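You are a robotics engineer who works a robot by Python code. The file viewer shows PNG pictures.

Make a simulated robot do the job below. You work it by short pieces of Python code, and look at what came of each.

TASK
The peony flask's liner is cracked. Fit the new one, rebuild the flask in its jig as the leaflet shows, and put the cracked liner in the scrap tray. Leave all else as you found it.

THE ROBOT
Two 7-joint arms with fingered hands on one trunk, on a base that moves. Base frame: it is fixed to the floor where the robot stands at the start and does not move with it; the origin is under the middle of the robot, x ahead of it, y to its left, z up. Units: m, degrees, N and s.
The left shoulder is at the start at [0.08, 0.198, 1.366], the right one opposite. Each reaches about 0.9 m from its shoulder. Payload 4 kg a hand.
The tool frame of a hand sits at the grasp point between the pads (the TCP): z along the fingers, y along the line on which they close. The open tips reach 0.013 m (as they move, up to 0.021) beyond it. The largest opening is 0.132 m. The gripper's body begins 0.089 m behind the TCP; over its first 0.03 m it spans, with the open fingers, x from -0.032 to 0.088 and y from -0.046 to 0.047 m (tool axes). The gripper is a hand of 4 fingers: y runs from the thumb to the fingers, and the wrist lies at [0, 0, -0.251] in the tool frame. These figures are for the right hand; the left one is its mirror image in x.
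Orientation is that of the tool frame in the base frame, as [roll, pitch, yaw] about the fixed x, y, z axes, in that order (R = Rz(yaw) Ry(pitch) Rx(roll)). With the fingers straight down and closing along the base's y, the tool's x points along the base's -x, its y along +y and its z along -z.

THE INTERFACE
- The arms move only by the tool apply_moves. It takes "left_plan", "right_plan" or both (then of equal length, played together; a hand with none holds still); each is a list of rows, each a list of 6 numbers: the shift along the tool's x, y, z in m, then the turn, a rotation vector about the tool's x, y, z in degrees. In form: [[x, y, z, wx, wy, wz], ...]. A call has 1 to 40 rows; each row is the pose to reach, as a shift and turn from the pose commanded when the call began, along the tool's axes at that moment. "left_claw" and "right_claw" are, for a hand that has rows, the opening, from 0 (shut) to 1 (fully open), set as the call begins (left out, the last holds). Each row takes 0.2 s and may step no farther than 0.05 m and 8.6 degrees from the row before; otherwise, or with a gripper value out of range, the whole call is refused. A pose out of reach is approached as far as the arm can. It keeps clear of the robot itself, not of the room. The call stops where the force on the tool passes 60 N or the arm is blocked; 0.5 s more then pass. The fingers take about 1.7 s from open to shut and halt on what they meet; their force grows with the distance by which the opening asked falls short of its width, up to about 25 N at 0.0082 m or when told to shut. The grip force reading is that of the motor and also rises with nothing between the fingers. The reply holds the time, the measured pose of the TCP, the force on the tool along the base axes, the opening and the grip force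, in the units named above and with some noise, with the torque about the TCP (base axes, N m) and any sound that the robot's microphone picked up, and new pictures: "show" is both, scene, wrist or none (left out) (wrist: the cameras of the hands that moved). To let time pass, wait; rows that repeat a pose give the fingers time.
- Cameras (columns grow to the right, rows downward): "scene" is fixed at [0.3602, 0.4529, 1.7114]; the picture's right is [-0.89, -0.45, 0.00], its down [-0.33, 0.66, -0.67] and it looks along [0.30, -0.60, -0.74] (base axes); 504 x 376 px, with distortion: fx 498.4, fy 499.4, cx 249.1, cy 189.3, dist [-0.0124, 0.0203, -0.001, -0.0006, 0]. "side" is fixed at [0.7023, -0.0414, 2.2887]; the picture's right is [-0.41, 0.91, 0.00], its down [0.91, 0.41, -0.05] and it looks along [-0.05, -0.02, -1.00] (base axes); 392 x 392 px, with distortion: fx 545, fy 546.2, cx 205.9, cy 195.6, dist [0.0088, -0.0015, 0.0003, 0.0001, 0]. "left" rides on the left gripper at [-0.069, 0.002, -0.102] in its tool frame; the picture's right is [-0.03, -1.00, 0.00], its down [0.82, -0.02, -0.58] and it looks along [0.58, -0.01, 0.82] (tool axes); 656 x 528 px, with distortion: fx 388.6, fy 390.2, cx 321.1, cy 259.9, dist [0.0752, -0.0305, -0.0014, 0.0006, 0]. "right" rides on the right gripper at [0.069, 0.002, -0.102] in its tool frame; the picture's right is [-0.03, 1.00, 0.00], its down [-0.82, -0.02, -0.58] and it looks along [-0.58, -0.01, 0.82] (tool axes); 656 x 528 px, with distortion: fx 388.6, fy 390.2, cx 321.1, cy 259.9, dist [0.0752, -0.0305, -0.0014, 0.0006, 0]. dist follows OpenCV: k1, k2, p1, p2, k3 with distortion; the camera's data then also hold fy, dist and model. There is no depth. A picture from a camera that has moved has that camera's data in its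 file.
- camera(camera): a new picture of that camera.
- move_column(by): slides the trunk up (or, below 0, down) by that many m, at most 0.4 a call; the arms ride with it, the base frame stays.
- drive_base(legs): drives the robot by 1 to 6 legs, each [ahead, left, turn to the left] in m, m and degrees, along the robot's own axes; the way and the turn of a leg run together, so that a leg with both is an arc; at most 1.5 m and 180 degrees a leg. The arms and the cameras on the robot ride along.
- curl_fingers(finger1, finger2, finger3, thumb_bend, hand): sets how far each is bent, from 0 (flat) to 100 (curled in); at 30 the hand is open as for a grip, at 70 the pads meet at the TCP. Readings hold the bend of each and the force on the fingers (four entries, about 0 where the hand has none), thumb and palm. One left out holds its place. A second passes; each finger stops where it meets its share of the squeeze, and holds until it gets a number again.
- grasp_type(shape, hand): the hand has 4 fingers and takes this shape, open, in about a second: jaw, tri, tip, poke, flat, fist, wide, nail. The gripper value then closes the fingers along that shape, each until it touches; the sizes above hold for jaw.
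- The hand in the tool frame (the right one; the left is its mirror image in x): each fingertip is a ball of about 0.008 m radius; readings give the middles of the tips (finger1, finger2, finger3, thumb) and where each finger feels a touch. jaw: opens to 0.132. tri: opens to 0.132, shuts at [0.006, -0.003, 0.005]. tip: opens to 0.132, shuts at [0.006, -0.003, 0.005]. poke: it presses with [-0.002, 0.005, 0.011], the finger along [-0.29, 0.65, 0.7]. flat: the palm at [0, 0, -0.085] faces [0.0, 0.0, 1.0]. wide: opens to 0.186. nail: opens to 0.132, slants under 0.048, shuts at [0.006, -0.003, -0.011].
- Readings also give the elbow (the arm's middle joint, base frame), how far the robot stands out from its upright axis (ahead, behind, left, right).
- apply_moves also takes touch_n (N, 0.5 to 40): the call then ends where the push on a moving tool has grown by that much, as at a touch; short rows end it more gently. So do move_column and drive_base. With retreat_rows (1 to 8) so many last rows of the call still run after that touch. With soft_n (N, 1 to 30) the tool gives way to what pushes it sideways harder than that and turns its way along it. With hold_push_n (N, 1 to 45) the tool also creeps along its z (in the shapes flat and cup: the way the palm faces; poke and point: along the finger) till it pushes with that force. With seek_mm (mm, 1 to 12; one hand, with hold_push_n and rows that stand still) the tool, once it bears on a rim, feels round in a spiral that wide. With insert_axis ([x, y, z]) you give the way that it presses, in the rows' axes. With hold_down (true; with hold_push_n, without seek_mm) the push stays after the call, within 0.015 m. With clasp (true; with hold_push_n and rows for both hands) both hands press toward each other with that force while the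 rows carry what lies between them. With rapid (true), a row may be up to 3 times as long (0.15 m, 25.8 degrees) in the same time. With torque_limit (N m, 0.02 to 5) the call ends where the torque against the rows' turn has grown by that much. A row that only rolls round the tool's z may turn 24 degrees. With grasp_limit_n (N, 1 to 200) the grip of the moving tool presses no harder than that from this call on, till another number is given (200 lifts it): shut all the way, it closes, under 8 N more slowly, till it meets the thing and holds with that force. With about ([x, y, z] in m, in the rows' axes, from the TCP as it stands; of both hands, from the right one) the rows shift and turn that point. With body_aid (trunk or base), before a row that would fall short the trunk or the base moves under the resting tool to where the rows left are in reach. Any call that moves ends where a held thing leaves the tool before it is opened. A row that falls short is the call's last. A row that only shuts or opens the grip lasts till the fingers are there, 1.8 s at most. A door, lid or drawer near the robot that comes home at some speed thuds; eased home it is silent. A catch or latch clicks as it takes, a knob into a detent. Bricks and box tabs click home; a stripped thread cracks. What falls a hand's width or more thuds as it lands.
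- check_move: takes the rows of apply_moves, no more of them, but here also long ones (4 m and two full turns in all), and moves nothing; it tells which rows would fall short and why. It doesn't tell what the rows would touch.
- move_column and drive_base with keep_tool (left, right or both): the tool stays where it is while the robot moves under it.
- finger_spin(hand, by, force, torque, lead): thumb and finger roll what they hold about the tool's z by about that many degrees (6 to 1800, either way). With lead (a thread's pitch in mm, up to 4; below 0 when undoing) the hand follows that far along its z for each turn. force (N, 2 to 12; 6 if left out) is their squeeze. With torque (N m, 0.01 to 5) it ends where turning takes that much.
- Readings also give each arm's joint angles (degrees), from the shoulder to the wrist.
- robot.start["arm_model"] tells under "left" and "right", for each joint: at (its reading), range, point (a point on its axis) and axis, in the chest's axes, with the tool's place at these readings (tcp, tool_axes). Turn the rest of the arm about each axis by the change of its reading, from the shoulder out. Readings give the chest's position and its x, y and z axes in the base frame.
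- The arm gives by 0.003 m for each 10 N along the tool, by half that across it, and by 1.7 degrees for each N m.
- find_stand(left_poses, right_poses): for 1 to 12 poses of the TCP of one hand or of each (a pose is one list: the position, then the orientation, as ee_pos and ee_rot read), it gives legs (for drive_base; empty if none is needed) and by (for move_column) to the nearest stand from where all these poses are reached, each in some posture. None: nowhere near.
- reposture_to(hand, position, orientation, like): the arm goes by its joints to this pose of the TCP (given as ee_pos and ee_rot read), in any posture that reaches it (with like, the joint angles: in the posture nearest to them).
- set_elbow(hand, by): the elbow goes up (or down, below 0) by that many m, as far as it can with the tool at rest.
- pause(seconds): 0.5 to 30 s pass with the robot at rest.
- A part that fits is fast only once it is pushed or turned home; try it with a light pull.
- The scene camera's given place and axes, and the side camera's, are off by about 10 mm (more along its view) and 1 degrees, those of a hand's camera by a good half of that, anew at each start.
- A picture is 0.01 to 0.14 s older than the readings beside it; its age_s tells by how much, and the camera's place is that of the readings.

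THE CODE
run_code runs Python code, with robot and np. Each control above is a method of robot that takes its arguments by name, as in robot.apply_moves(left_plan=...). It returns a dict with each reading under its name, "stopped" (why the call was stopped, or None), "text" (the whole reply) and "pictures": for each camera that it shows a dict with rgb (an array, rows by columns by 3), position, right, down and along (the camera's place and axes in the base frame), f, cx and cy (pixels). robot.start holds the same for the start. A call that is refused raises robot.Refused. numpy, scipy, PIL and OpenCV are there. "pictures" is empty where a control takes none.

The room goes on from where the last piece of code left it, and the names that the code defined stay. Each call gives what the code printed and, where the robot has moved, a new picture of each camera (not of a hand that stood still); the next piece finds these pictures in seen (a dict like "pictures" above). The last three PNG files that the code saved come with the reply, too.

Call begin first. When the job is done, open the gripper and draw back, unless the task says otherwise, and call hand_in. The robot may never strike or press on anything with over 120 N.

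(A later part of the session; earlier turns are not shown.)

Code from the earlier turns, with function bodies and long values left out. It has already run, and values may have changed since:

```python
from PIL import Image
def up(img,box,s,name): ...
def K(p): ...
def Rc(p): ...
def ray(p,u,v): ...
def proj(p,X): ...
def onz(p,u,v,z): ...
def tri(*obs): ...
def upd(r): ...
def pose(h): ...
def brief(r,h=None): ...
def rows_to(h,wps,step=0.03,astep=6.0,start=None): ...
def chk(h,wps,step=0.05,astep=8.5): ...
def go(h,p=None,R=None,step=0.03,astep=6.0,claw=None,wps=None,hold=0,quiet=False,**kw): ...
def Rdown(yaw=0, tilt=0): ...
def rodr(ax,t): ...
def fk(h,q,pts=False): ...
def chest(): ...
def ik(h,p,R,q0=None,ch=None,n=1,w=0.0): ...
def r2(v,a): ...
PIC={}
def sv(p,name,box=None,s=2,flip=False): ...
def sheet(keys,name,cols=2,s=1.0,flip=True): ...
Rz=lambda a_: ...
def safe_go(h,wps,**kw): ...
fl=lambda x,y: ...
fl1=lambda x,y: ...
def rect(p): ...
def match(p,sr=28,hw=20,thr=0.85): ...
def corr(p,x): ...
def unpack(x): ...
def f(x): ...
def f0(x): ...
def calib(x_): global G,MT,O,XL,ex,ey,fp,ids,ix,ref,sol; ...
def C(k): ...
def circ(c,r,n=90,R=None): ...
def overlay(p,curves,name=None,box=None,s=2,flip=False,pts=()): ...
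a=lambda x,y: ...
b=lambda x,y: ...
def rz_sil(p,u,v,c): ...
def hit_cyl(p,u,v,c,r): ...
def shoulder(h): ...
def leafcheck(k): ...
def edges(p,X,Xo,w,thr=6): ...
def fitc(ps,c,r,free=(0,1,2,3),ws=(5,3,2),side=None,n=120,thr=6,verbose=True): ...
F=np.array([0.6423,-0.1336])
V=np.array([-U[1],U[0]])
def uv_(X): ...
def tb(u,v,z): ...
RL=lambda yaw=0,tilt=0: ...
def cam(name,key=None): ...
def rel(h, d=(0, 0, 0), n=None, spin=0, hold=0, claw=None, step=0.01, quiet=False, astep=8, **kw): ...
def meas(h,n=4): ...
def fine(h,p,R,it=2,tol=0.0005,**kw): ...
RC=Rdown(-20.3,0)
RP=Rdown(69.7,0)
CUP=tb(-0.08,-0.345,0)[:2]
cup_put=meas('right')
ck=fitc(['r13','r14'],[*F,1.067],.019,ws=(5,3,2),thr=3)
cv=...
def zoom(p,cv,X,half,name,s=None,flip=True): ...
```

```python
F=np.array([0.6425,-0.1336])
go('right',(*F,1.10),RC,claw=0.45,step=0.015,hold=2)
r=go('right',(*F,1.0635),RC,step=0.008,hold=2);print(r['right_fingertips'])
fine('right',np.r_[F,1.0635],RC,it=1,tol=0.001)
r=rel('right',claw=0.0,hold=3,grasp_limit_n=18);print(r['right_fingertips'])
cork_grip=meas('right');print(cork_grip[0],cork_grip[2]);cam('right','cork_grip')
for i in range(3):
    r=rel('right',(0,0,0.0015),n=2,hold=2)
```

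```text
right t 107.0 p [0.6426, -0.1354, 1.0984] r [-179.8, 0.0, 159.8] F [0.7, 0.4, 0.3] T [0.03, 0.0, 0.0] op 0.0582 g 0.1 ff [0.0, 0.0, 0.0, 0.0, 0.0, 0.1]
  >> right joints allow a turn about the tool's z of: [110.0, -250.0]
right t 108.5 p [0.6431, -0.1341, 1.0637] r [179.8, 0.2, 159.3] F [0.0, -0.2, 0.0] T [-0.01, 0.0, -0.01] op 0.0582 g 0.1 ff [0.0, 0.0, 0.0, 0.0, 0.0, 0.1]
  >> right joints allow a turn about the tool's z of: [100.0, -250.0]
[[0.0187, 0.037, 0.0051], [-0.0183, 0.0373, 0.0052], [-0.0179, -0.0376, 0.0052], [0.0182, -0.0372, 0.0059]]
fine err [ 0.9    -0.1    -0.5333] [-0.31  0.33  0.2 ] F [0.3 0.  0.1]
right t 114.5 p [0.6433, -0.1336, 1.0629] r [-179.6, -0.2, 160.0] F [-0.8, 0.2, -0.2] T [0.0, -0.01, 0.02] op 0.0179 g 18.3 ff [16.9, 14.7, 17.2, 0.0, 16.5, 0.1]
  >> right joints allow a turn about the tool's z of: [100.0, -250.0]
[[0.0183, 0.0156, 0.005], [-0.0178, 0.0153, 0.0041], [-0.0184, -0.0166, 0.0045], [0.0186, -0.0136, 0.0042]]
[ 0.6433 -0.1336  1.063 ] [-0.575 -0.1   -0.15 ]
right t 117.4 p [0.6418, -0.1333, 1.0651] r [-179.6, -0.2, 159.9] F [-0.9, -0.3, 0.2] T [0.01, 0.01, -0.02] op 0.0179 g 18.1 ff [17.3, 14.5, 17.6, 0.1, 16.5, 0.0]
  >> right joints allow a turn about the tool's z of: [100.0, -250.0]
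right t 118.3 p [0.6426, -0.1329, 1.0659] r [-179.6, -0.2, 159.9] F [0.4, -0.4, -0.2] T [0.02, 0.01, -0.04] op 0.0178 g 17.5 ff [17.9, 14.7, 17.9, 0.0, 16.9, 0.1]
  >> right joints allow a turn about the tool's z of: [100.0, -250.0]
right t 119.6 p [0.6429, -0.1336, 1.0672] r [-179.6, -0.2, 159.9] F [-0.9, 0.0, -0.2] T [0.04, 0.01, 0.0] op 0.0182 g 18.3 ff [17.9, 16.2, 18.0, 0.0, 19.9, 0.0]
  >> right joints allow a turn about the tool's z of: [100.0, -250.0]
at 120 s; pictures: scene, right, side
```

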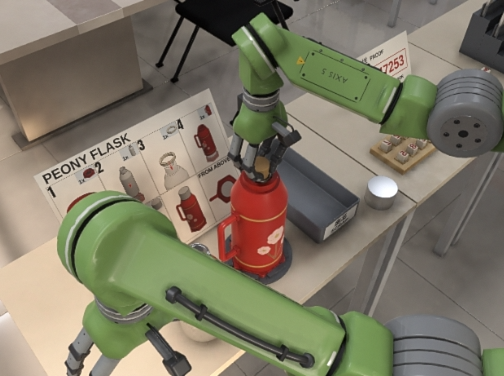

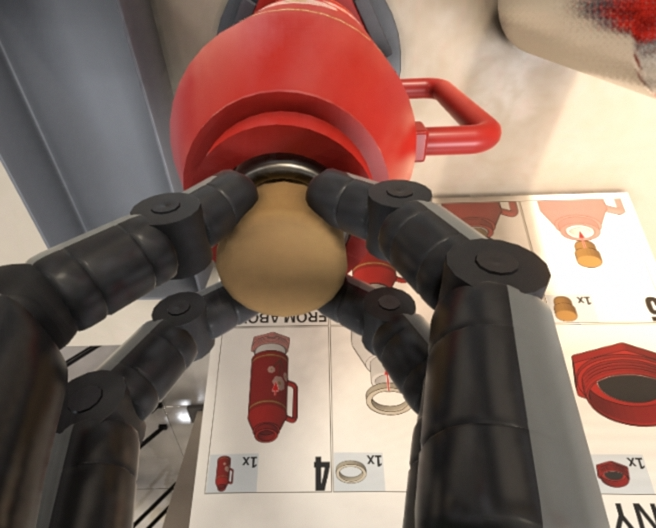

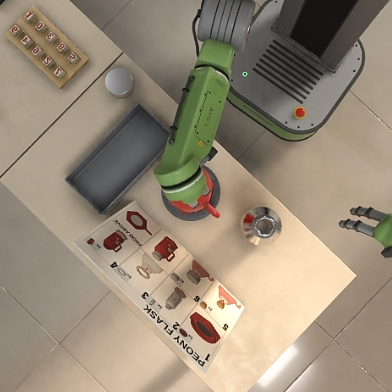

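```python
r=rel('right',(0,0,0.02),n=5,grasp_limit_n=10)
r=rel('right',(0,0,0.04),n=4)
sv(cam('scene'),'a.png',box=(200,100,320,220),s=7)
CORK=tb(0.02,-0.345,0)[:2]
chk('right',[(tb(0.0,-0.25,1.12),Rdown(20,0)),((*CORK,1.0),RP),((*CORK,0.80),RP)])
```

```text
right t 121.1 p [0.6418, -0.1336, 1.0882] r [-179.6, -0.2, 160.0] F [-0.5, -0.1, 0.6] T [-0.01, 0.04, 0.02] op 0.0178 g 10.0 ff [10.0, 9.1, 10.6, 0.0, 11.0, 0.1]
  >> right joints allow a turn about the tool's z of: [110.0, -250.0]
right t 122.4 p [0.642, -0.1348, 1.1294] r [-179.6, -0.2, 160.0] F [-0.1, 0.1, -0.5] T [0.0, -0.03, 0.02] op 0.0179 g 9.6 ff [10.3, 9.3, 10.9, 0.1, 11.1, 0.0]
  >> right joints allow a turn about the tool's z of: [120.0, -240.0]
right hand would fall short: row 15 (row 15: the arm is stretched; short by 0.036 m and 0.0 degrees; the last pose is in reach with the trunk moved by -0.15 m; with body_aid the robot looks for a place from which the rows are in reach)
right fingertips at the last pose, as now bent (base frame): [[0.521, -0.472, 0.792], [0.533, -0.439, 0.792], [0.563, -0.45, 0.792], [0.55, -0.484, 0.793]]
at 122 s; pictures: scene, right, side, a.png
```

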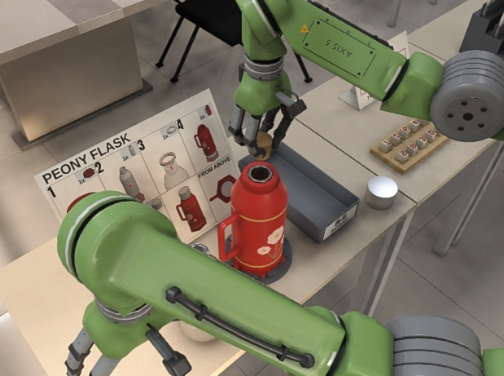

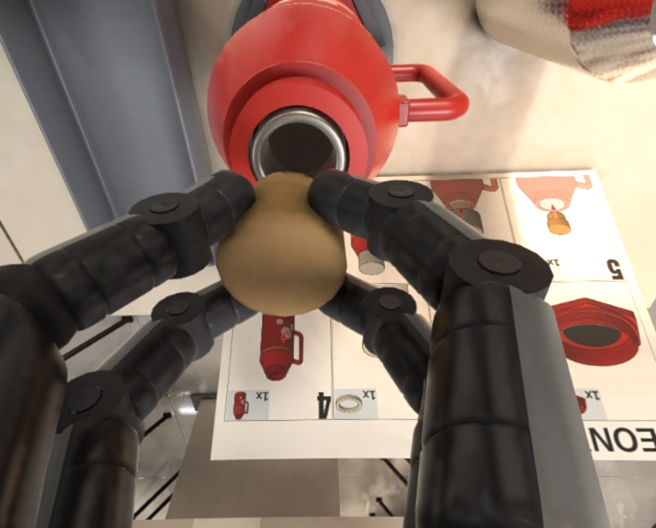

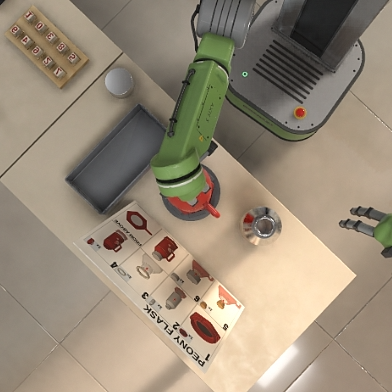

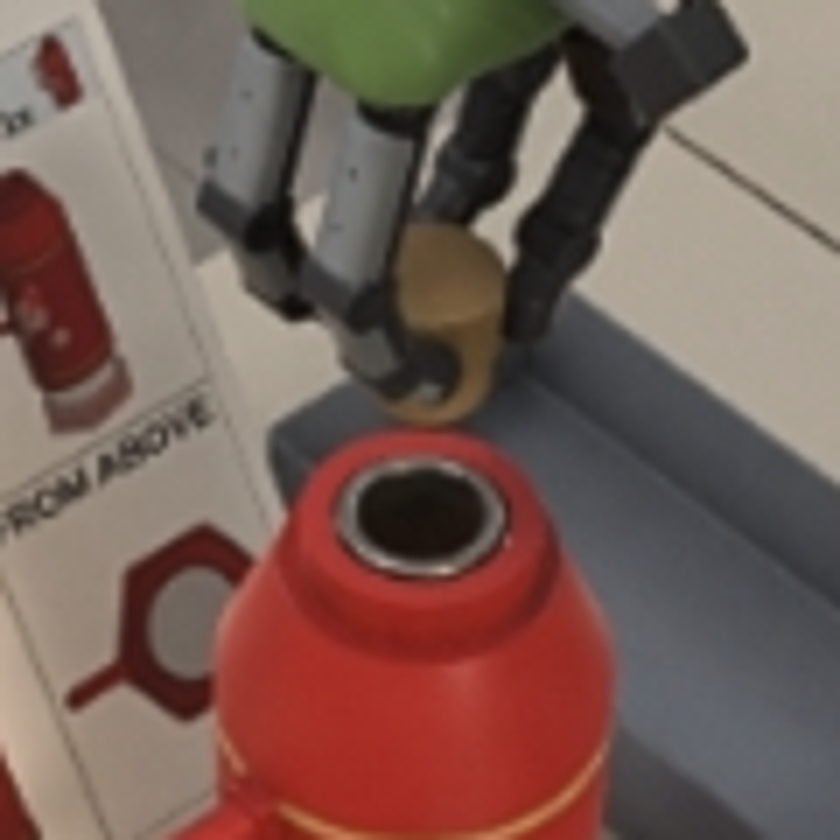

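```python
def inhand(h,key,z0,r_,free=(0,1,2),**kw):
    p=cam(h,key);pp,R=pose(h);x=fitc([C(key)],pp+[0,0,z0],r_,free=free,**kw);print('rel to TCP (base axes)',x[:3]-pp);return x
x=inhand('right','cork_h',0.008,0.0195,ws=(10,5,2),thr=3,side=(-1,0))
_=zoom(C('cork_h'),[circ(x[:3],x[3])],x[:3],120,'a.png',flip=False)
x=fitc(['cork_grip'],[*F,1.0675],.0195,free=(0,1,2),ws=(10,5,2),thr=3,side=(-1,0))
_=zoom(C('cork_grip'),[circ(x[:3],x[3])],x[:3],120,'b.png',flip=False)
CORK=tb(0.003,-0.35,0)[:2]
chk('right',[(tb(0.0,-0.25,1.12),RC),((*CORK,1.0),RC),((*CORK,0.80),RC)])
```

```text
fit [ 0.6425 -0.1349  1.1329  0.0195] n 58 med 0.23
rel to TCP (base axes) [ 0.0005 -0.0001  0.0035]
fit [ 0.6446 -0.1349  1.0683  0.0195] n 52 med 0.29
right hand would fall short: row 13 (row 13: the arm is stretched; short by 0.015 m and 0.0 degrees; the last pose is in reach with the trunk moved by -0.15 m; with body_aid the robot looks for a place from which the rows are in reach)
right fingertips at the last pose, as now bent (base frame): [[0.513, -0.439, 0.792], [0.547, -0.451, 0.792], [0.536, -0.481, 0.792], [0.501, -0.467, 0.793]]
at 122 s; pictures: scene, side, a.png, b.png
```

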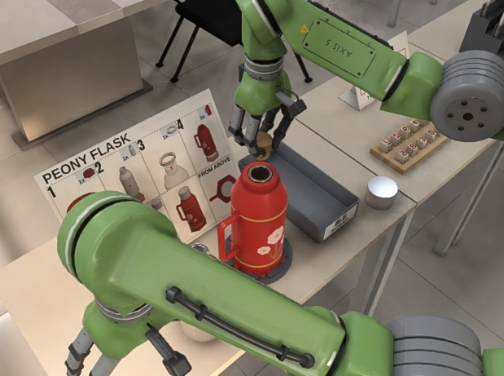

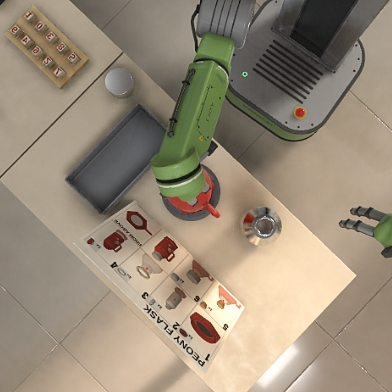

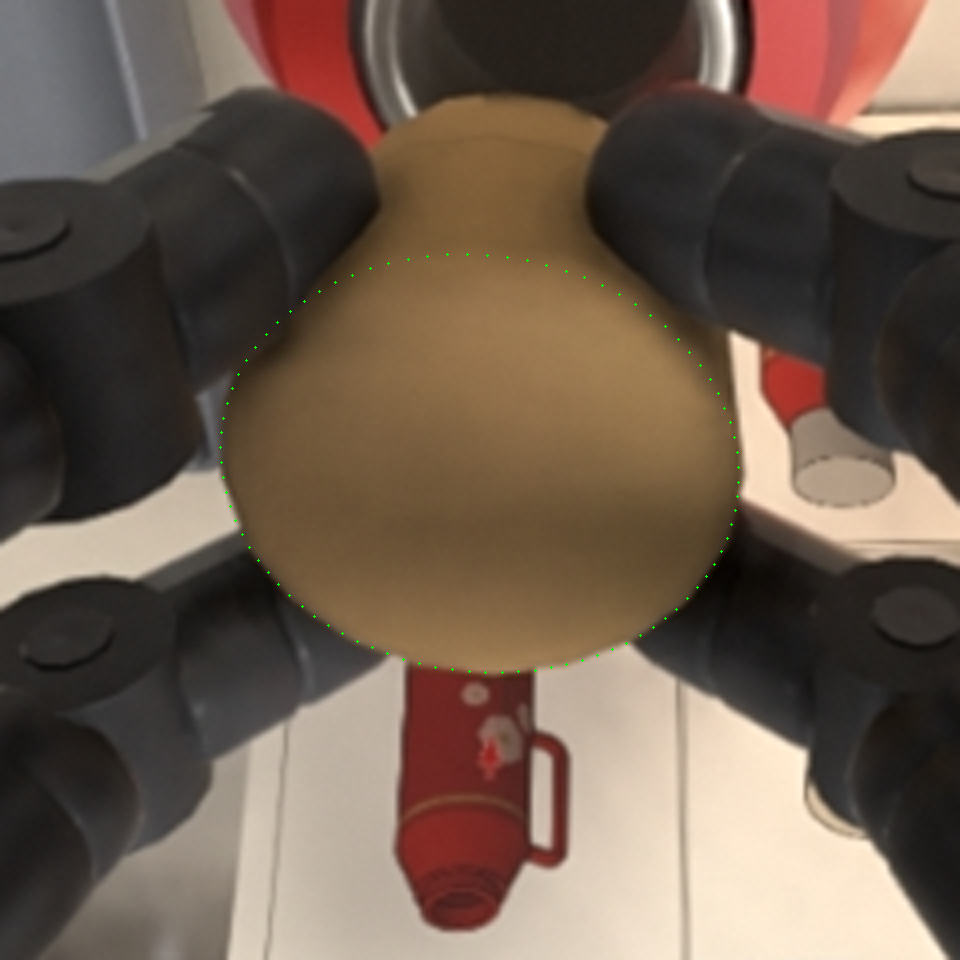

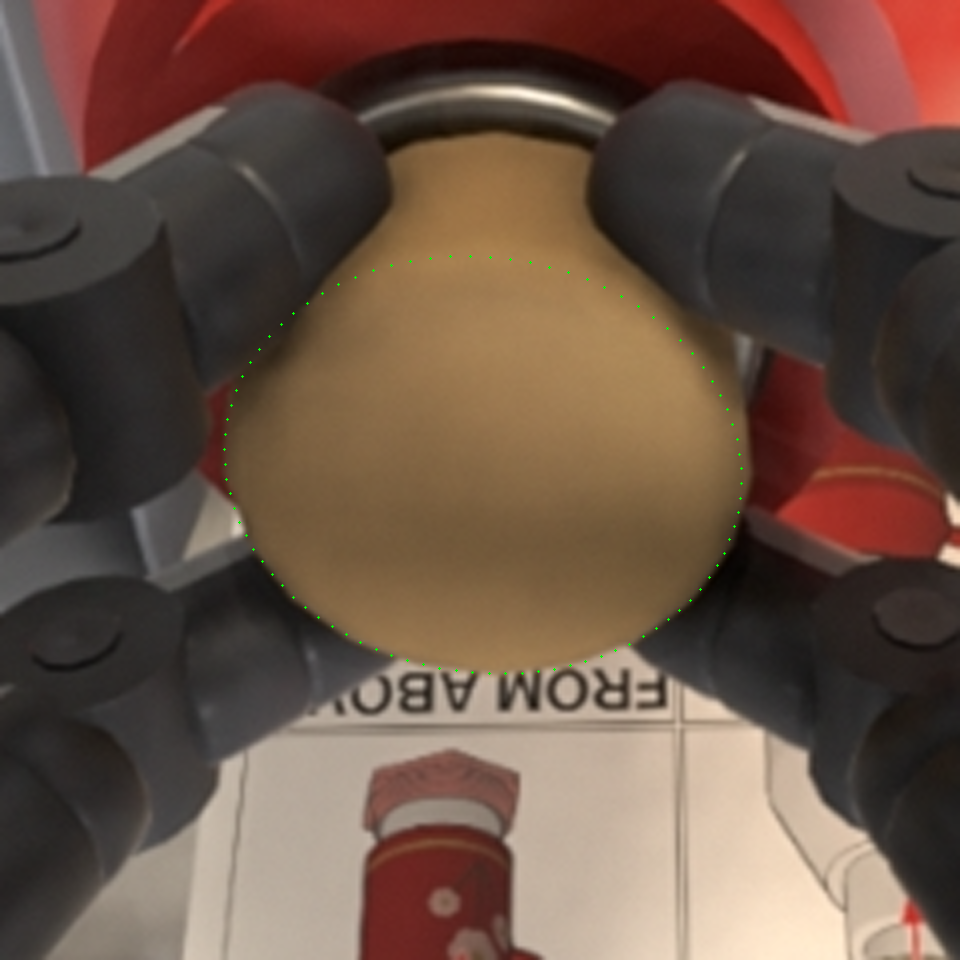

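```python
CORK=tb(0.02,-0.35,0)[:2]
go('right',wps=[(tb(0.0,-0.25,1.13),RC),((*CORK,1.0),RC)])
r=upd(robot.move_column(by=-0.08));brief(r,'right')
if safe_go('right',[((*CORK,0.835),RC)],hold=2):
    r=rel('right',(0,0,-0.035),step=0.002,touch_n=2.5)
    cork_put=meas('right');print(cork_put[0],cork_put[1].as_euler('xyz',degrees=True),cork_put[2])
```

```text
right t 126.6 p [0.5407, -0.467, 0.999] r [179.7, 0.1, 159.4] F [0.4, 0.2, -0.2] T [0.0, -0.01, -0.01] op 0.0186 g 9.6 ff [10.5, 11.2, 10.6, 0.0, 13.3, 0.1]
  >> right joints allow a turn about the tool's z of: [130.0, -220.0]
right t 128.2 p [0.5397, -0.4668, 0.9175] r [179.7, 0.1, 159.4] F [-0.4, -0.9, -1.0] T [0.01, 0.02, -0.02] op 0.0186 g 9.6 ff [10.6, 11.3, 10.7, 0.0, 13.3, 0.1]
right t 130.5 p [0.5402, -0.4705, 0.8395] r [-179.9, 0.1, 159.9] F [0.0, -0.2, 0.4] T [0.03, 0.0, -0.02] op 0.0186 g 9.6 ff [10.6, 11.5, 10.4, 0.0, 13.2, 0.0]
  >> right joints allow a turn about the tool's z of: [120.0, -220.0]
STOPPED: stopped in row 15 (right hand): the force on the tool changed by as much as was asked; the commanded pose now lies on the row's line, as far along as the tool got
right t 134.0 p [0.5428, -0.4689, 0.8145] r [-179.9, 0.0, 159.9] F [-0.4, 0.8, 1.7] T [0.0, 0.03, 0.06] op 0.0187 g 9.5 ff [11.4, 11.1, 11.0, 0.0, 13.1, 0.1]
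  >> right joints allow a turn about the tool's z of: [120.0, -230.0]
  >> stopped in row 15 (right hand): the force on the tool changed by as much as was asked; the commanded pose now lies on the row's line, as far along as the tool got
[ 0.5425 -0.4688  0.8145] [-179.9   -0.   159.9] [-0.125 -0.275  0.35 ]
at 136 s; pictures: scene, right, left, side
```

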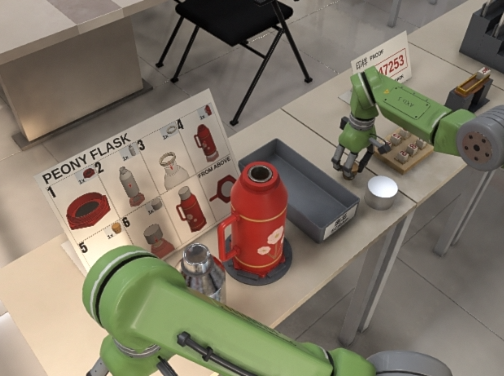

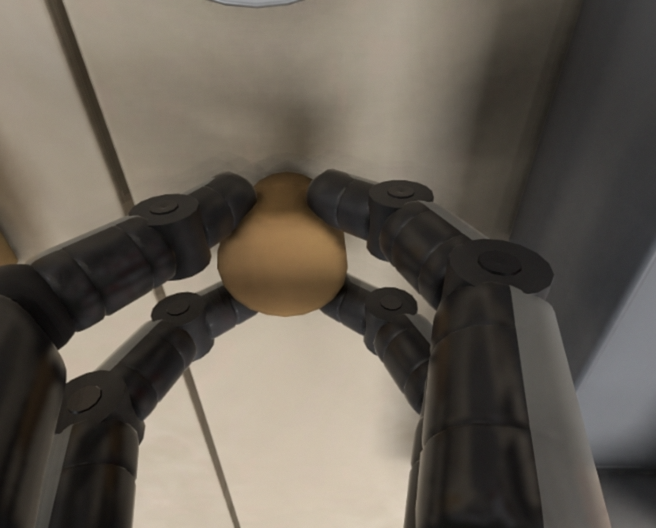

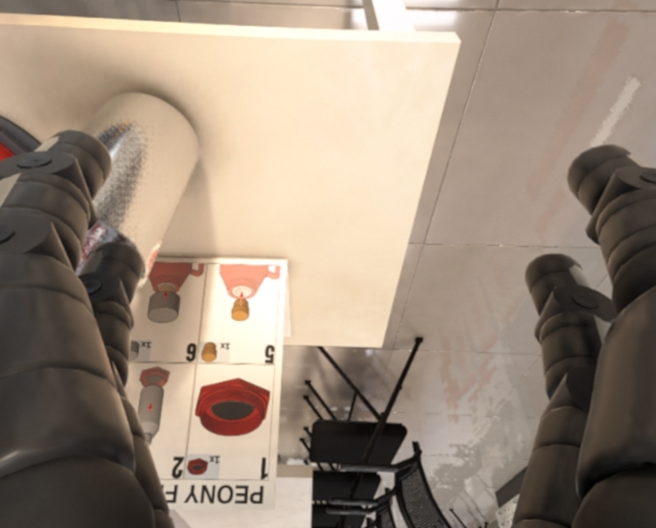

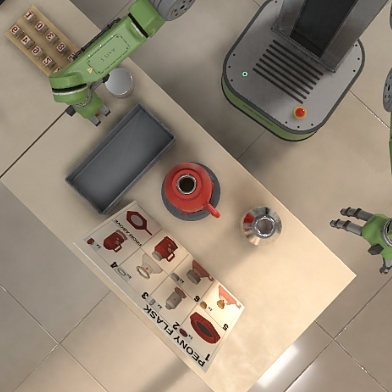

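```python
r=rel('right',claw=0.4,hold=3)
r=rel('right',(0,0,0.08))
cam('right','cork_tab')
r=upd(robot.move_column(by=0.08));brief(r,'right');print(r['trunk travel left (down, up)'])
def lookat(h,campos,target,roll=0):
    # tool pose that puts the hand camera at campos, looking at target, hand above (picture upside down)
    z=np.array(target,float)-campos;z/=np.linalg.norm(z);yaw=np.degrees(np.arctan2(z[1],z[0]));pit=np.degrees(np.arcsin(-z[2]))
    R=(Rdown if h=='right' else RL)(yaw,55-pit)
    return np.array(campos)-R.apply([0.069 if h=='right' else -0.069,0,-0.102]),R
pw,Rw=lookat('right',tb(-0.24,-0.22,0.99),tb(0,0,0.88));print(pw,uv_(pw),Rw.as_euler('xyz',degrees=True))
if safe_go('right',[(pw,Rw)]): cam('right','w0');sv(PIC['w0'],'a.png',flip=True)
```

```text
right t 138.1 p [0.5425, -0.4688, 0.8143] r [-179.9, 0.0, 159.9] F [-0.9, 0.6, 0.5] T [-0.03, 0.0, -0.01] op 0.0532 g 0.0 ff [0.0, 0.0, 0.0, 0.0, 0.0, 0.1]
  >> right joints allow a turn about the tool's z of: [120.0, -230.0]
right t 140.1 p [0.5401, -0.4703, 0.8951] r [-179.9, 0.1, 159.9] F [0.1, -0.8, 0.4] T [-0.02, 0.0, 0.01] op 0.0532 g 0.0 ff [0.0, 0.0, 0.0, 0.1, 0.0, 0.2]
  >> right joints allow a turn about the tool's z of: [130.0, -220.0]
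right t 141.5 p [0.5403, -0.4692, 0.9692] r [-179.9, 0.0, 159.9] F [0.0, 0.0, -1.0] T [0.0, -0.03, 0.0] op 0.0532 g 0.1 ff [0.0, 0.2, 0.1, 0.0, 0.0, 0.0]
  >> right hand out of reach, approached as far as the arm can: row 1
[-0.84, 0.0]
[ 0.4485 -0.2128  0.9487] [-0.1545 -0.1416  0.9487] [ 180.       36.3318 -157.7896]
NOT DONE: right hand would fall short: row 7 (row 7: joint 3, 5 at its end (1 is at the shoulder); short by 0.037 m and 9.0 degrees; another posture of the arm reaches the last pose; with body_aid the robot looks for a place from which the rows are in reach)
right fingertips at the last pose, as now bent (base frame): [[0.425, -0.185, 0.935], [0.452, -0.174, 0.956], [0.478, -0.237, 0.956], [0.45, -0.249, 0.934]]
at 141 s; pictures: scene, right, left, side
```

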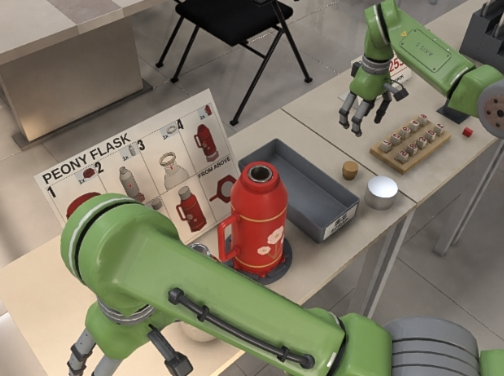

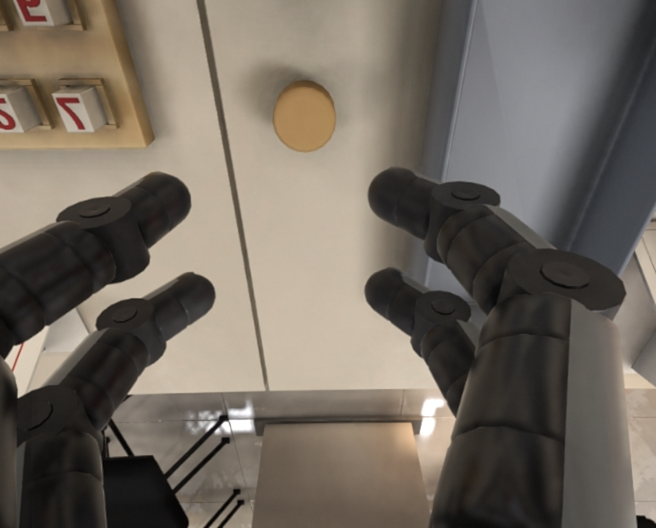

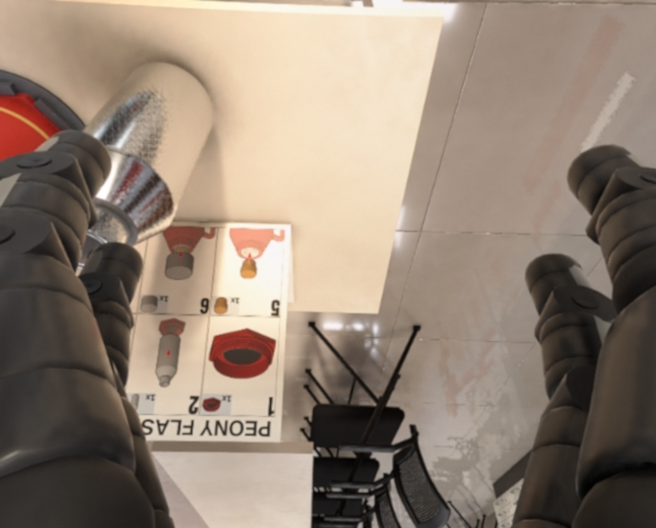

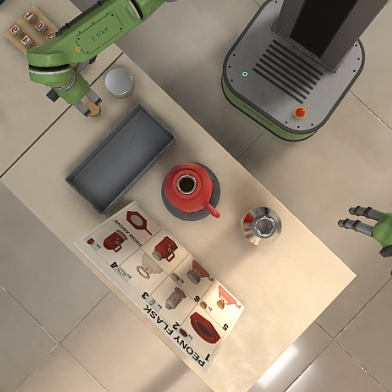

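```python
def reach(h,wps,start=None):
    r=robot.check_move(**{h+'_plan':rows_to(h,wps,0.05,8.5)});return r['text'].startswith('every row'),r['text'].split('\n')[0]
for cp,tg in [((-0.20,-0.22,1.02),(0,0,0.83)),((-0.16,-0.26,1.0),(0,0,0.85)),((-0.12,-0.28,0.98),(0,0,0.86)),((-0.22,-0.22,1.05),(0,0,0.85))]:
    pw,Rw=lookat('right',tb(*cp),tb(*tg));print(cp,uv_(pw),Rw.as_euler('xyz',degrees=True),reach('right',[(pw,Rw)]))
```

```text
(-0.2, -0.22, 1.02) [-0.1309 -0.144   0.952 ] [ 180.       22.4198 -152.5737] (True, 'every row is in reach')
(-0.16, -0.26, 1.0) [-0.1025 -0.1666  0.9439] [ 180.       28.8332 -141.9075] (False, 'right hand would fall short: row 8 (row 8: joint 3, 5 at its end (1 is at the shoulder); short by 0.009 m and 3.0 degrees; another posture of the arm reaches the last pose; with body_aid the robot looks for a place from which the rows are in reach)')
(-0.12, -0.28, 0.98) [-0.0752 -0.1754  0.933 ] [-180.       33.4996 -133.4986] (False, 'right hand would fall short: row 7, 8, 9 (row 7: joint 5 at its end (1 is at the shoulder); short by 0.005 m and 2.0 degrees; another posture of the arm reaches the last pose; with body_aid the robot looks for a place from which the rows are in reach)')
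(-0.22, -0.22, 1.05) [-0.1475 -0.1475  0.9818] [-180.       22.2661 -155.3   ] (True, 'every row is in reach')
at 141 s; pictures: scene, side
```

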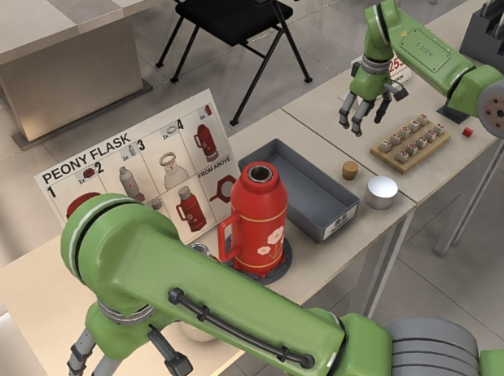

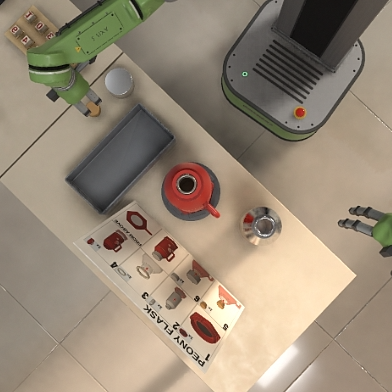

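```python
PW=lookat('right',tb(-0.20,-0.22,1.02),tb(0,0,0.83))
go('right',*PW,claw=1.0,hold=2);cam('right','w0');sv(PIC['w0'],'a.png',flip=True)
def handle(ang,dz=0,ro=0.0985,zt=0.958,zb=0.862,c=None):
    c=F if c is None else c
    e=np.array([np.cos(np.radians(ang)),np.sin(np.radians(ang))]);P_=[(0.057,zt),(ro,zt),(ro,zb),(0.057,zb)]
    return np.array([[*(c+e*(a0+(a1-a0)*t)),b0+(b1-b0)*t+dz] for (a0,b0),(a1,b1) in zip(P_[:-1],P_[1:]) for t in np.linspace(0,1,15)])
def hexa(ang,z,R_=0.067):
    P_=[np.r_[F+R_*np.array([np.cos(np.radians(ang+60*i)),np.sin(np.radians(ang+60*i))]),z] for i in range(7)]
    return np.array([a0+(a1-a0)*t for a0,a1 in zip(P_[:-1],P_[1:]) for t in np.linspace(0,1,15)])
cv=[handle(70),hexa(70,0.797)]
ims=[zoom(C(k),cv,[*(F+V*0.04),0.89],h_,None,s=s_) for k,h_,s_ in (('r7',125,3),('r14',125,3),('sc',75,5),('r10',125,3))]
def tile(ims,name,cols=2):
    H=max(i.shape[0] for i in ims);W_=max(i.shape[1] for i in ims)
    ims=[np.pad(i,((0,H-i.shape[0]),(0,W_-i.shape[1]),(0,0))) for i in ims]
    while len(ims)%cols: ims.append(ims[0]*0)
    Image.fromarray(np.vstack([np.hstack(ims[i:i+cols]) for i in range(0,len(ims),cols)])).save(name)
tile(ims,'b.png')
```

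```text
right t 144.1 p [0.4696, -0.2226, 0.9541] r [180.0, 22.6, -152.6] F [0.6, 1.1, -0.1] T [0.01, 0.03, 0.03] op 0.1318 g 0.0 ff [0.0, 0.0, 0.0, 0.0, 0.0, 0.0]
  >> right joints allow a turn about the tool's z of: [150.0, -190.0]
at 144 s; pictures: scene, right, side, a.png, b.png
```

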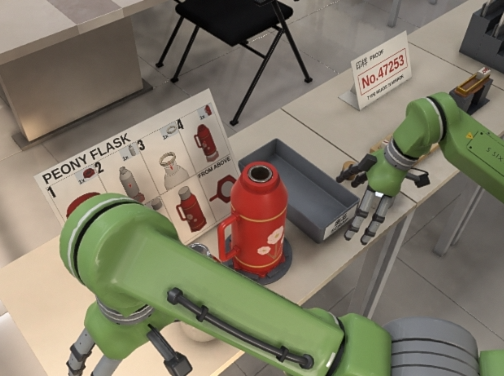

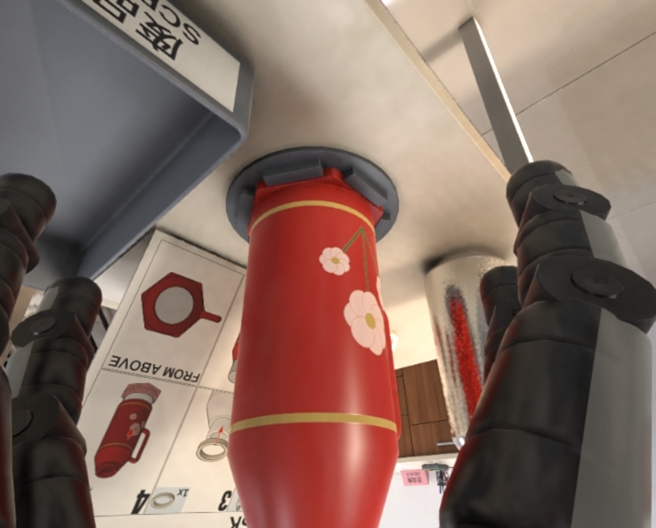

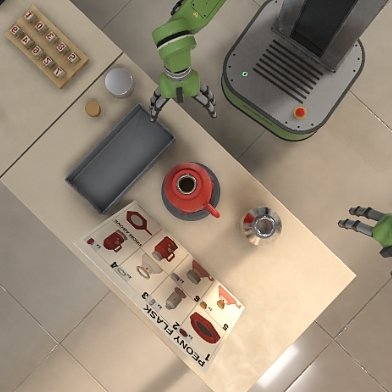

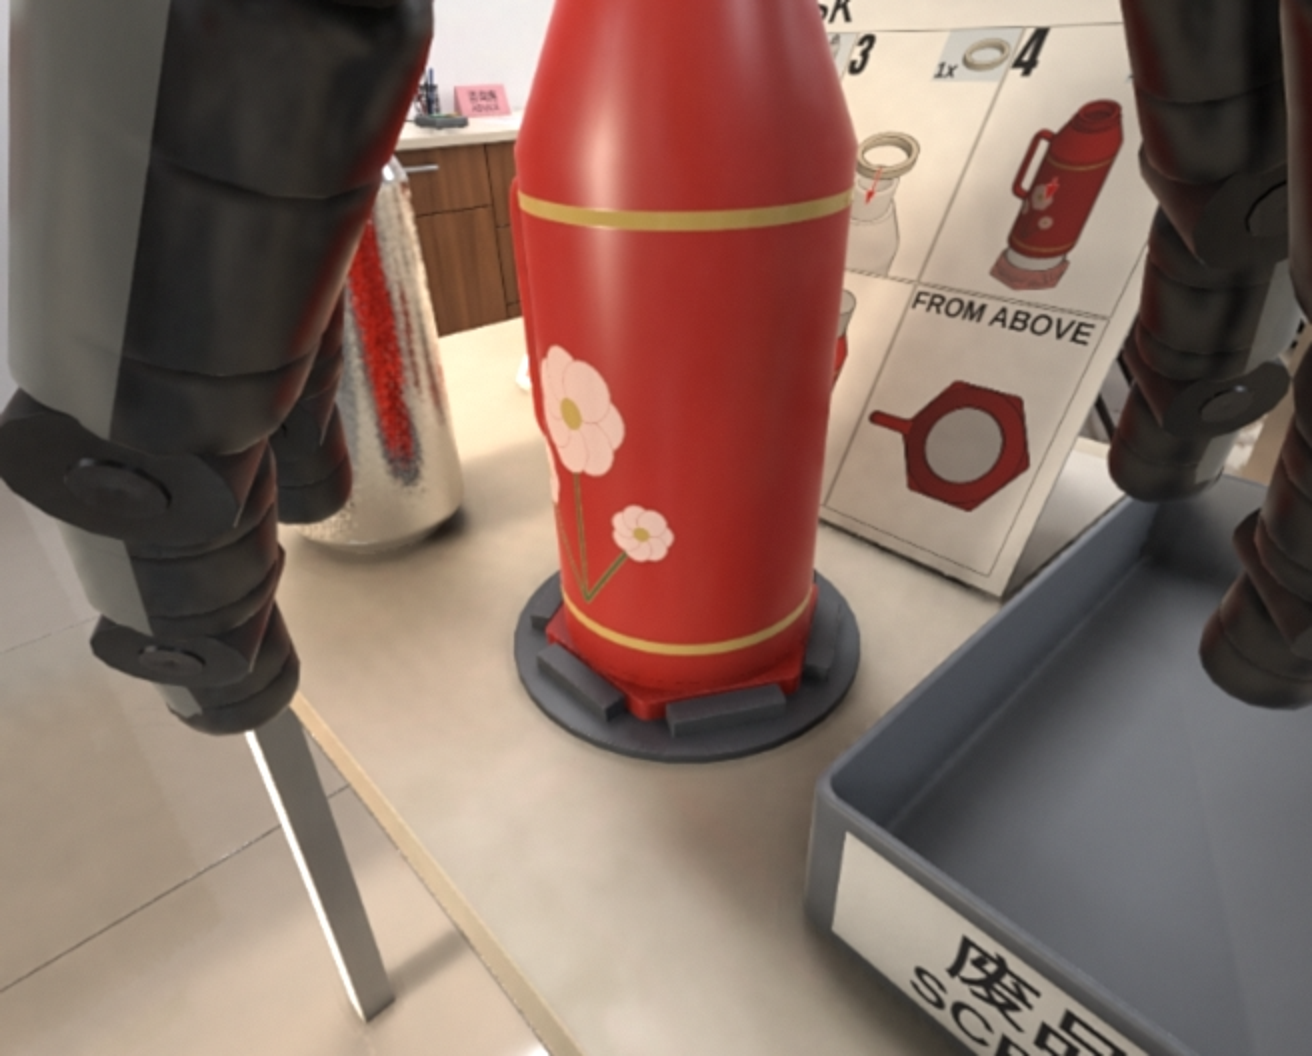

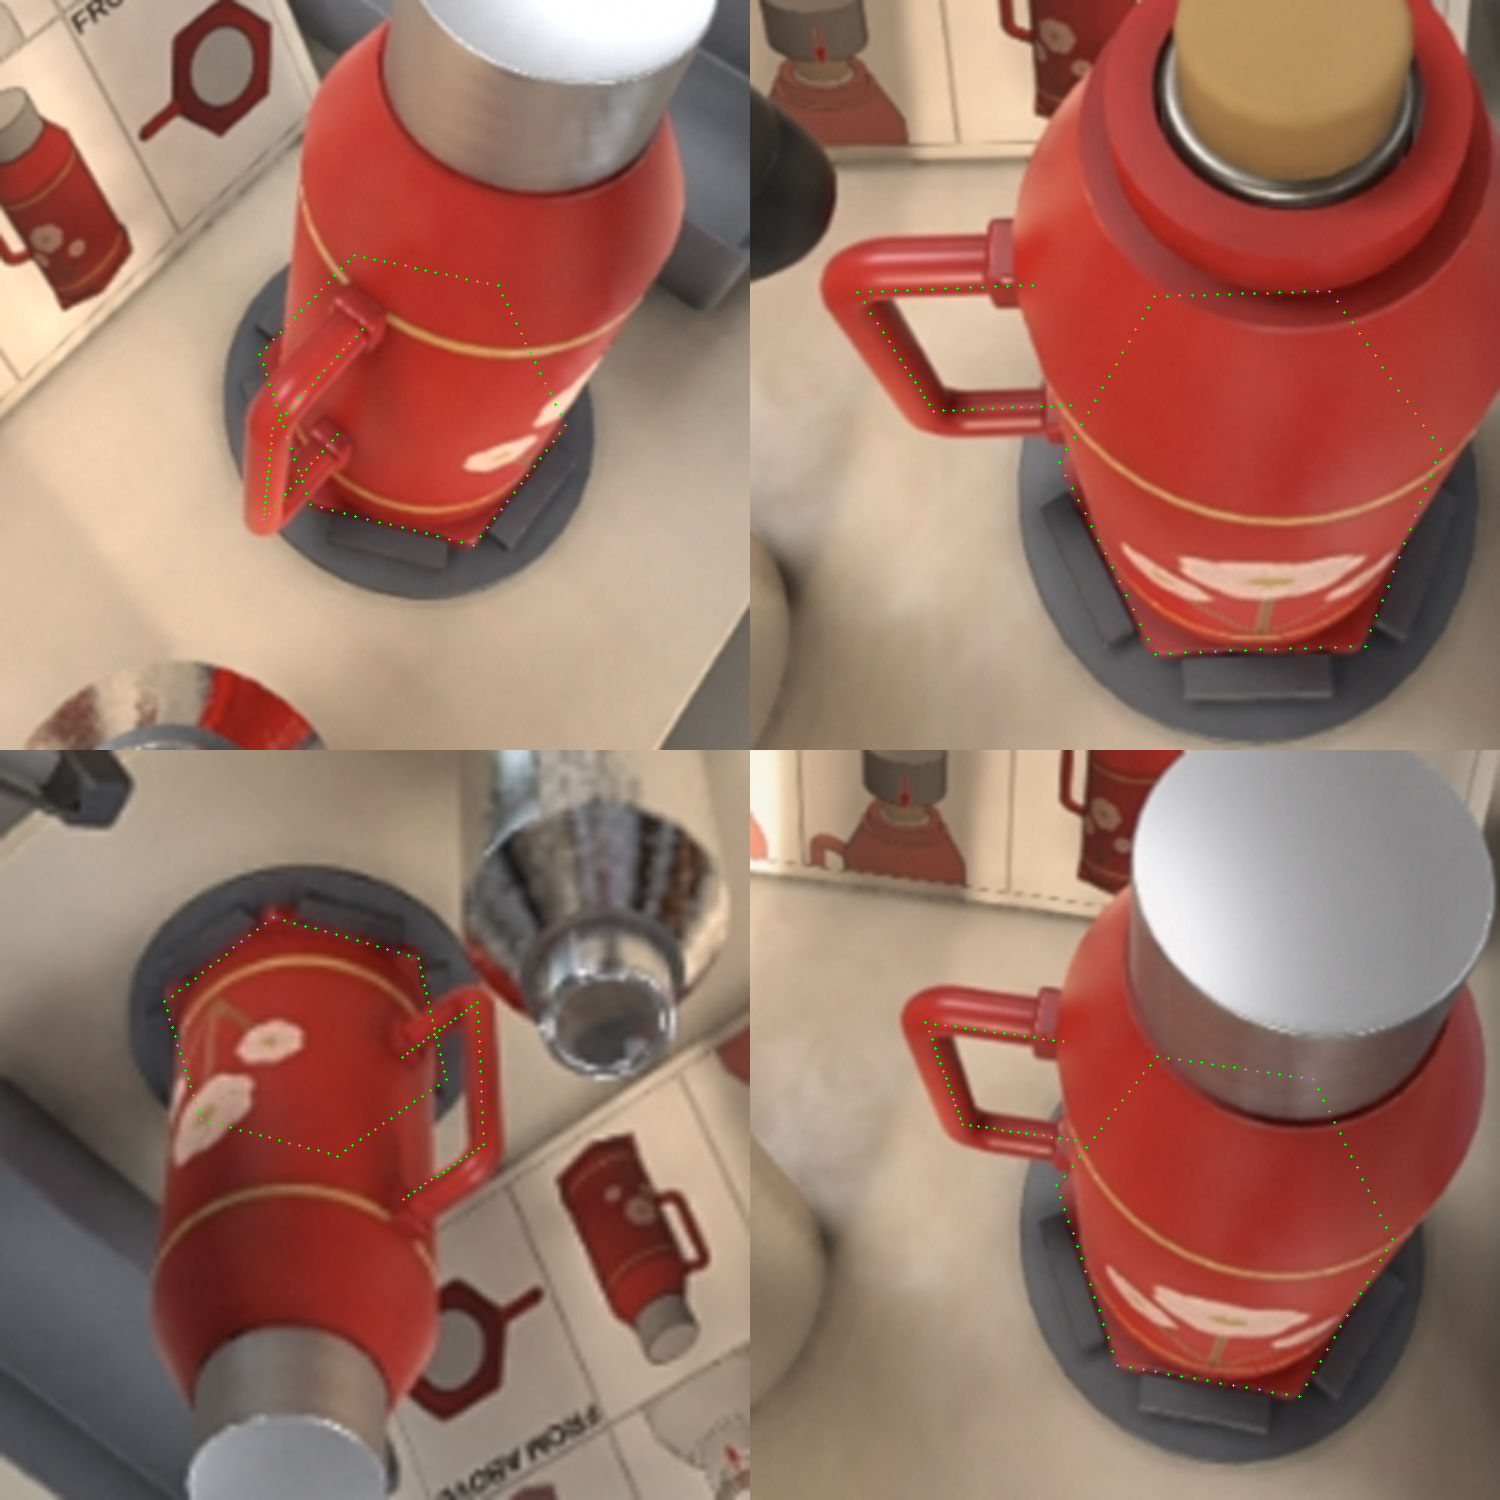

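```python
ok=safe_go('left',[((0.66,0.10,1.17),RL(-50,0)),((*F,1.13),RL(-111,0))],hold=2)
if ok:
    print(reach('left',[((*F,0.985),RL(-111,0)),(None,RL(-20,0)),(None,RL(70,0)),((*F,1.28),RL(70,0))]))
    cam('left','l5');fitc(['l5'],[*F,1.047],.0325,free=(0,1),side=(-1,0))
    go('left',(*F,1.04),RL(-111,0),step=0.015,hold=2)
    fine('left',np.r_[F,1.04],RL(-111,0),it=1,tol=0.001)
```

```text
left t 149.2 p [0.6414, -0.1319, 1.1329] r [180.0, -0.2, -111.1] F [-0.1, -0.5, 0.6] T [0.0, -0.01, -0.01] op 0.132 g 0.1 ff [0.1, 0.0, 0.0, 0.1, 0.0, 0.1]
  >> left joints allow a turn about the tool's z of: [140.0, -230.0]
(False, 'left hand would fall short: row 25, 26, 27, 28, 29, 30, 31 (row 25: joint 4, 7 at its end (1 is at the shoulder); short by 0.001 m and 25.0 degrees; another posture of the arm reaches the last pose; with body_aid the robot looks for a place from which the rows are in reach)')
fit [ 0.6404 -0.1365  1.047   0.0325] n 54 med 0.26
left t 151.2 p [0.6432, -0.1344, 1.0408] r [179.9, 0.4, -110.9] F [0.1, -0.2, 0.0] T [0.02, -0.02, 0.01] op 0.132 g 0.1 ff [0.0, 0.0, 0.0, 0.0, 0.0, 0.0]
  >> left joints allow a turn about the tool's z of: [140.0, -210.0]
fine err [ 0.2333 -0.8    -1.9   ] [-0.24  0.2  -0.  ] F [-0.3  0.6  0.1]
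at 155 s; pictures: scene, left, side
```

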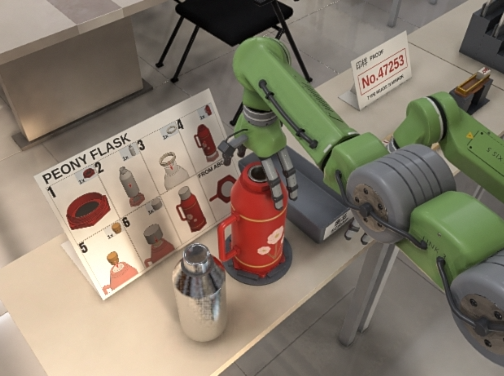

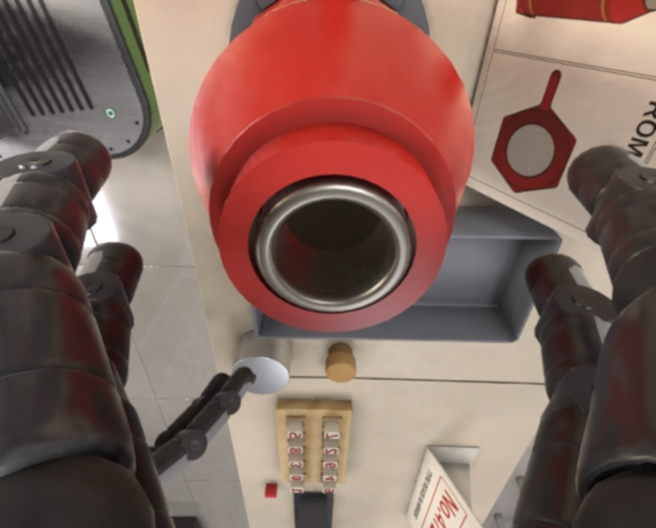

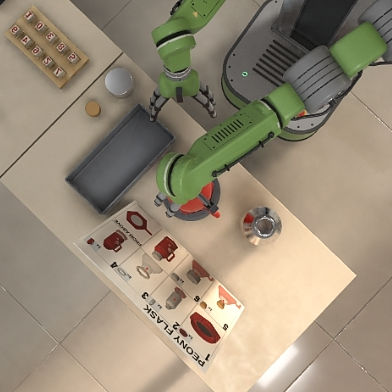

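```python
cam('left','l6');x=fitc(['l6'],[*F,1.047],.0325,free=(0,1,2),side=(-1,0.3),ws=(8,4,2));x2=fitc(['l5','l6','r14'],[*F,1.047],.0325,side=(-1,0.3),ws=(6,4,2))
_=zoom(C('l6'),[circ(x[:3],x[3]),circ([*F,1.047],.0325)],x[:3],150,'a.png',flip=False)
r=go('left',(*F,0.986),RL(-111,0),step=0.005,touch_n=5)
print(r['left_joint angles'],r['chest position'],r['trunk travel left (down, up)'])
```

```text
fit [ 0.6422 -0.1353  1.0495  0.0325] n 65 med 0.02
fit [ 0.6423 -0.1345  1.0476  0.034 ] n 89 med 0.32
left t 157.5 p [0.6431, -0.1333, 0.9855] r [-179.9, 0.1, -110.9] F [-0.8, -0.1, 0.1] T [0.02, -0.02, 0.01] op 0.132 g 0.0 ff [0.0, 0.0, 0.1, 0.0, 0.0, 0.1]
  >> left joints allow a turn about the tool's z of: [150.0, -200.0]
[-19.6, 44.7, 22.2, 23.4, 144.6, 109.4, -24.7] [0.018, -0.0043, 1.4269] [-0.84, 0.0]
at 157 s; pictures: scene, left, side, a.png
```

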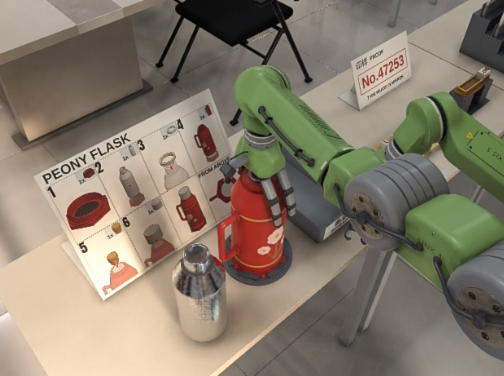

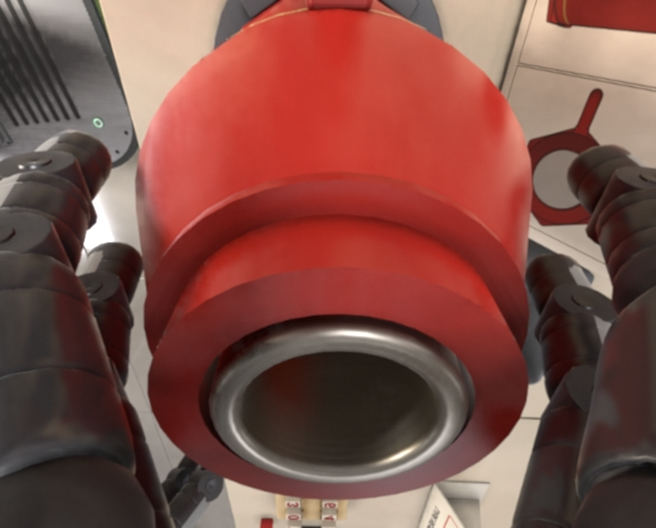

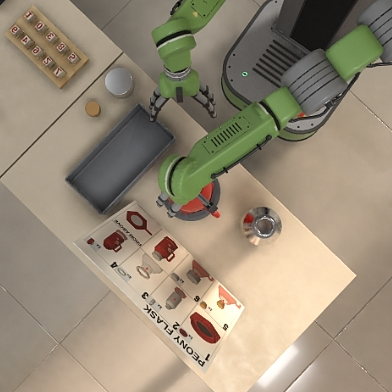

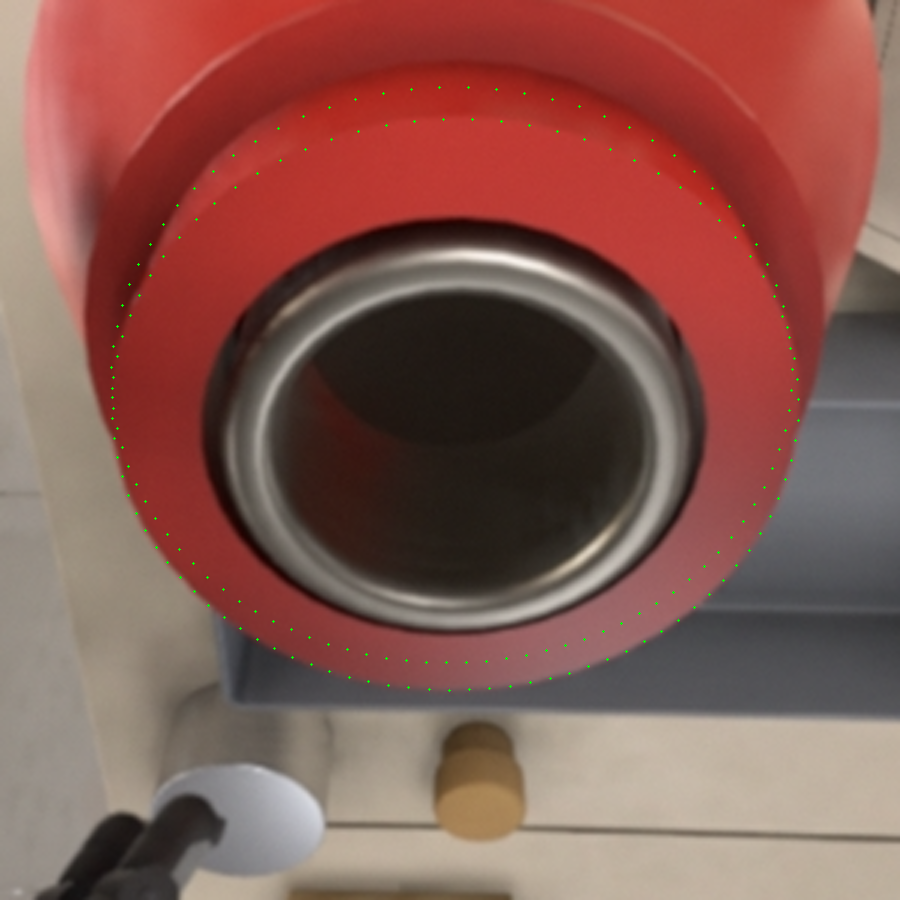

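```python
r=rel('left',claw=0.0,hold=3,grasp_limit_n=25);print(r['left_fingertips']);print([l for l in r['text'].split('\n') if 'touch' in l])
m_=meas('left');print(m_[0],m_[2],m_[3]);shell_grip0=m_
cam('left','shell_grip0')
for i in range(3):
    r=rel('left',spin=-4,n=3,hold=1,torque_limit=2.5)
    if r['stopped']:break
cam('right','w1');sv(PIC['w1'],'a.png',box=(200,120,420,320),s=4,flip=True)
```

```text
left t 160.0 p [0.6427, -0.1331, 0.9856] r [-179.8, 0.1, -111.0] F [0.2, 0.1, 0.3] T [0.02, 0.0, -0.03] op 0.101 g 24.9 ff [22.4, 22.1, 21.2, 0.1, 22.6, 0.1]
  >> left joints allow a turn about the tool's z of: [150.0, -200.0]
[[-0.0175, 0.0585, 0.006], [0.0179, 0.0599, 0.006], [0.018, -0.0567, 0.0059], [-0.0184, -0.0559, 0.0056]]
['left_touch: [[-0.0178, 0.0553, 0.0056], [0.0165, 0.0553, 0.0065], [0.0183, -0.0521, 0.006], [-0.018, -0.0525, 0.0043]]']
[ 0.6427 -0.1331  0.9856] [ 0.05   0.025 -0.125] [ 0.025 -0.015 -0.035]
left t 162.9 p [0.6419, -0.1334, 0.9857] r [-179.8, 0.5, -108.1] F [0.3, -1.0, 1.4] T [0.01, 0.01, -0.71] op 0.1009 g 25.0 ff [22.4, 22.0, 21.9, 0.1, 22.7, 0.0]
  >> left joints allow a turn about the tool's z of: [150.0, -190.0]
left t 163.8 p [0.6418, -0.1334, 0.9857] r [-179.8, 0.4, -104.2] F [0.3, -1.2, 0.3] T [0.01, -0.02, -0.7] op 0.1008 g 25.5 ff [22.5, 21.9, 22.2, 0.0, 22.8, 0.1]
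  >> left joints allow a turn about the tool's z of: [160.0, -190.0]
left t 164.8 p [0.642, -0.1331, 0.9858] r [-179.8, 0.1, -100.1] F [-1.4, -2.6, 0.0] T [-0.01, -0.02, -0.62] op 0.1008 g 25.3 ff [22.7, 22.5, 22.0, 0.1, 22.4, 0.1]
  >> left joints allow a turn about the tool's z of: [160.0, -180.0]
at 165 s; pictures: scene, left, side, a.png
```

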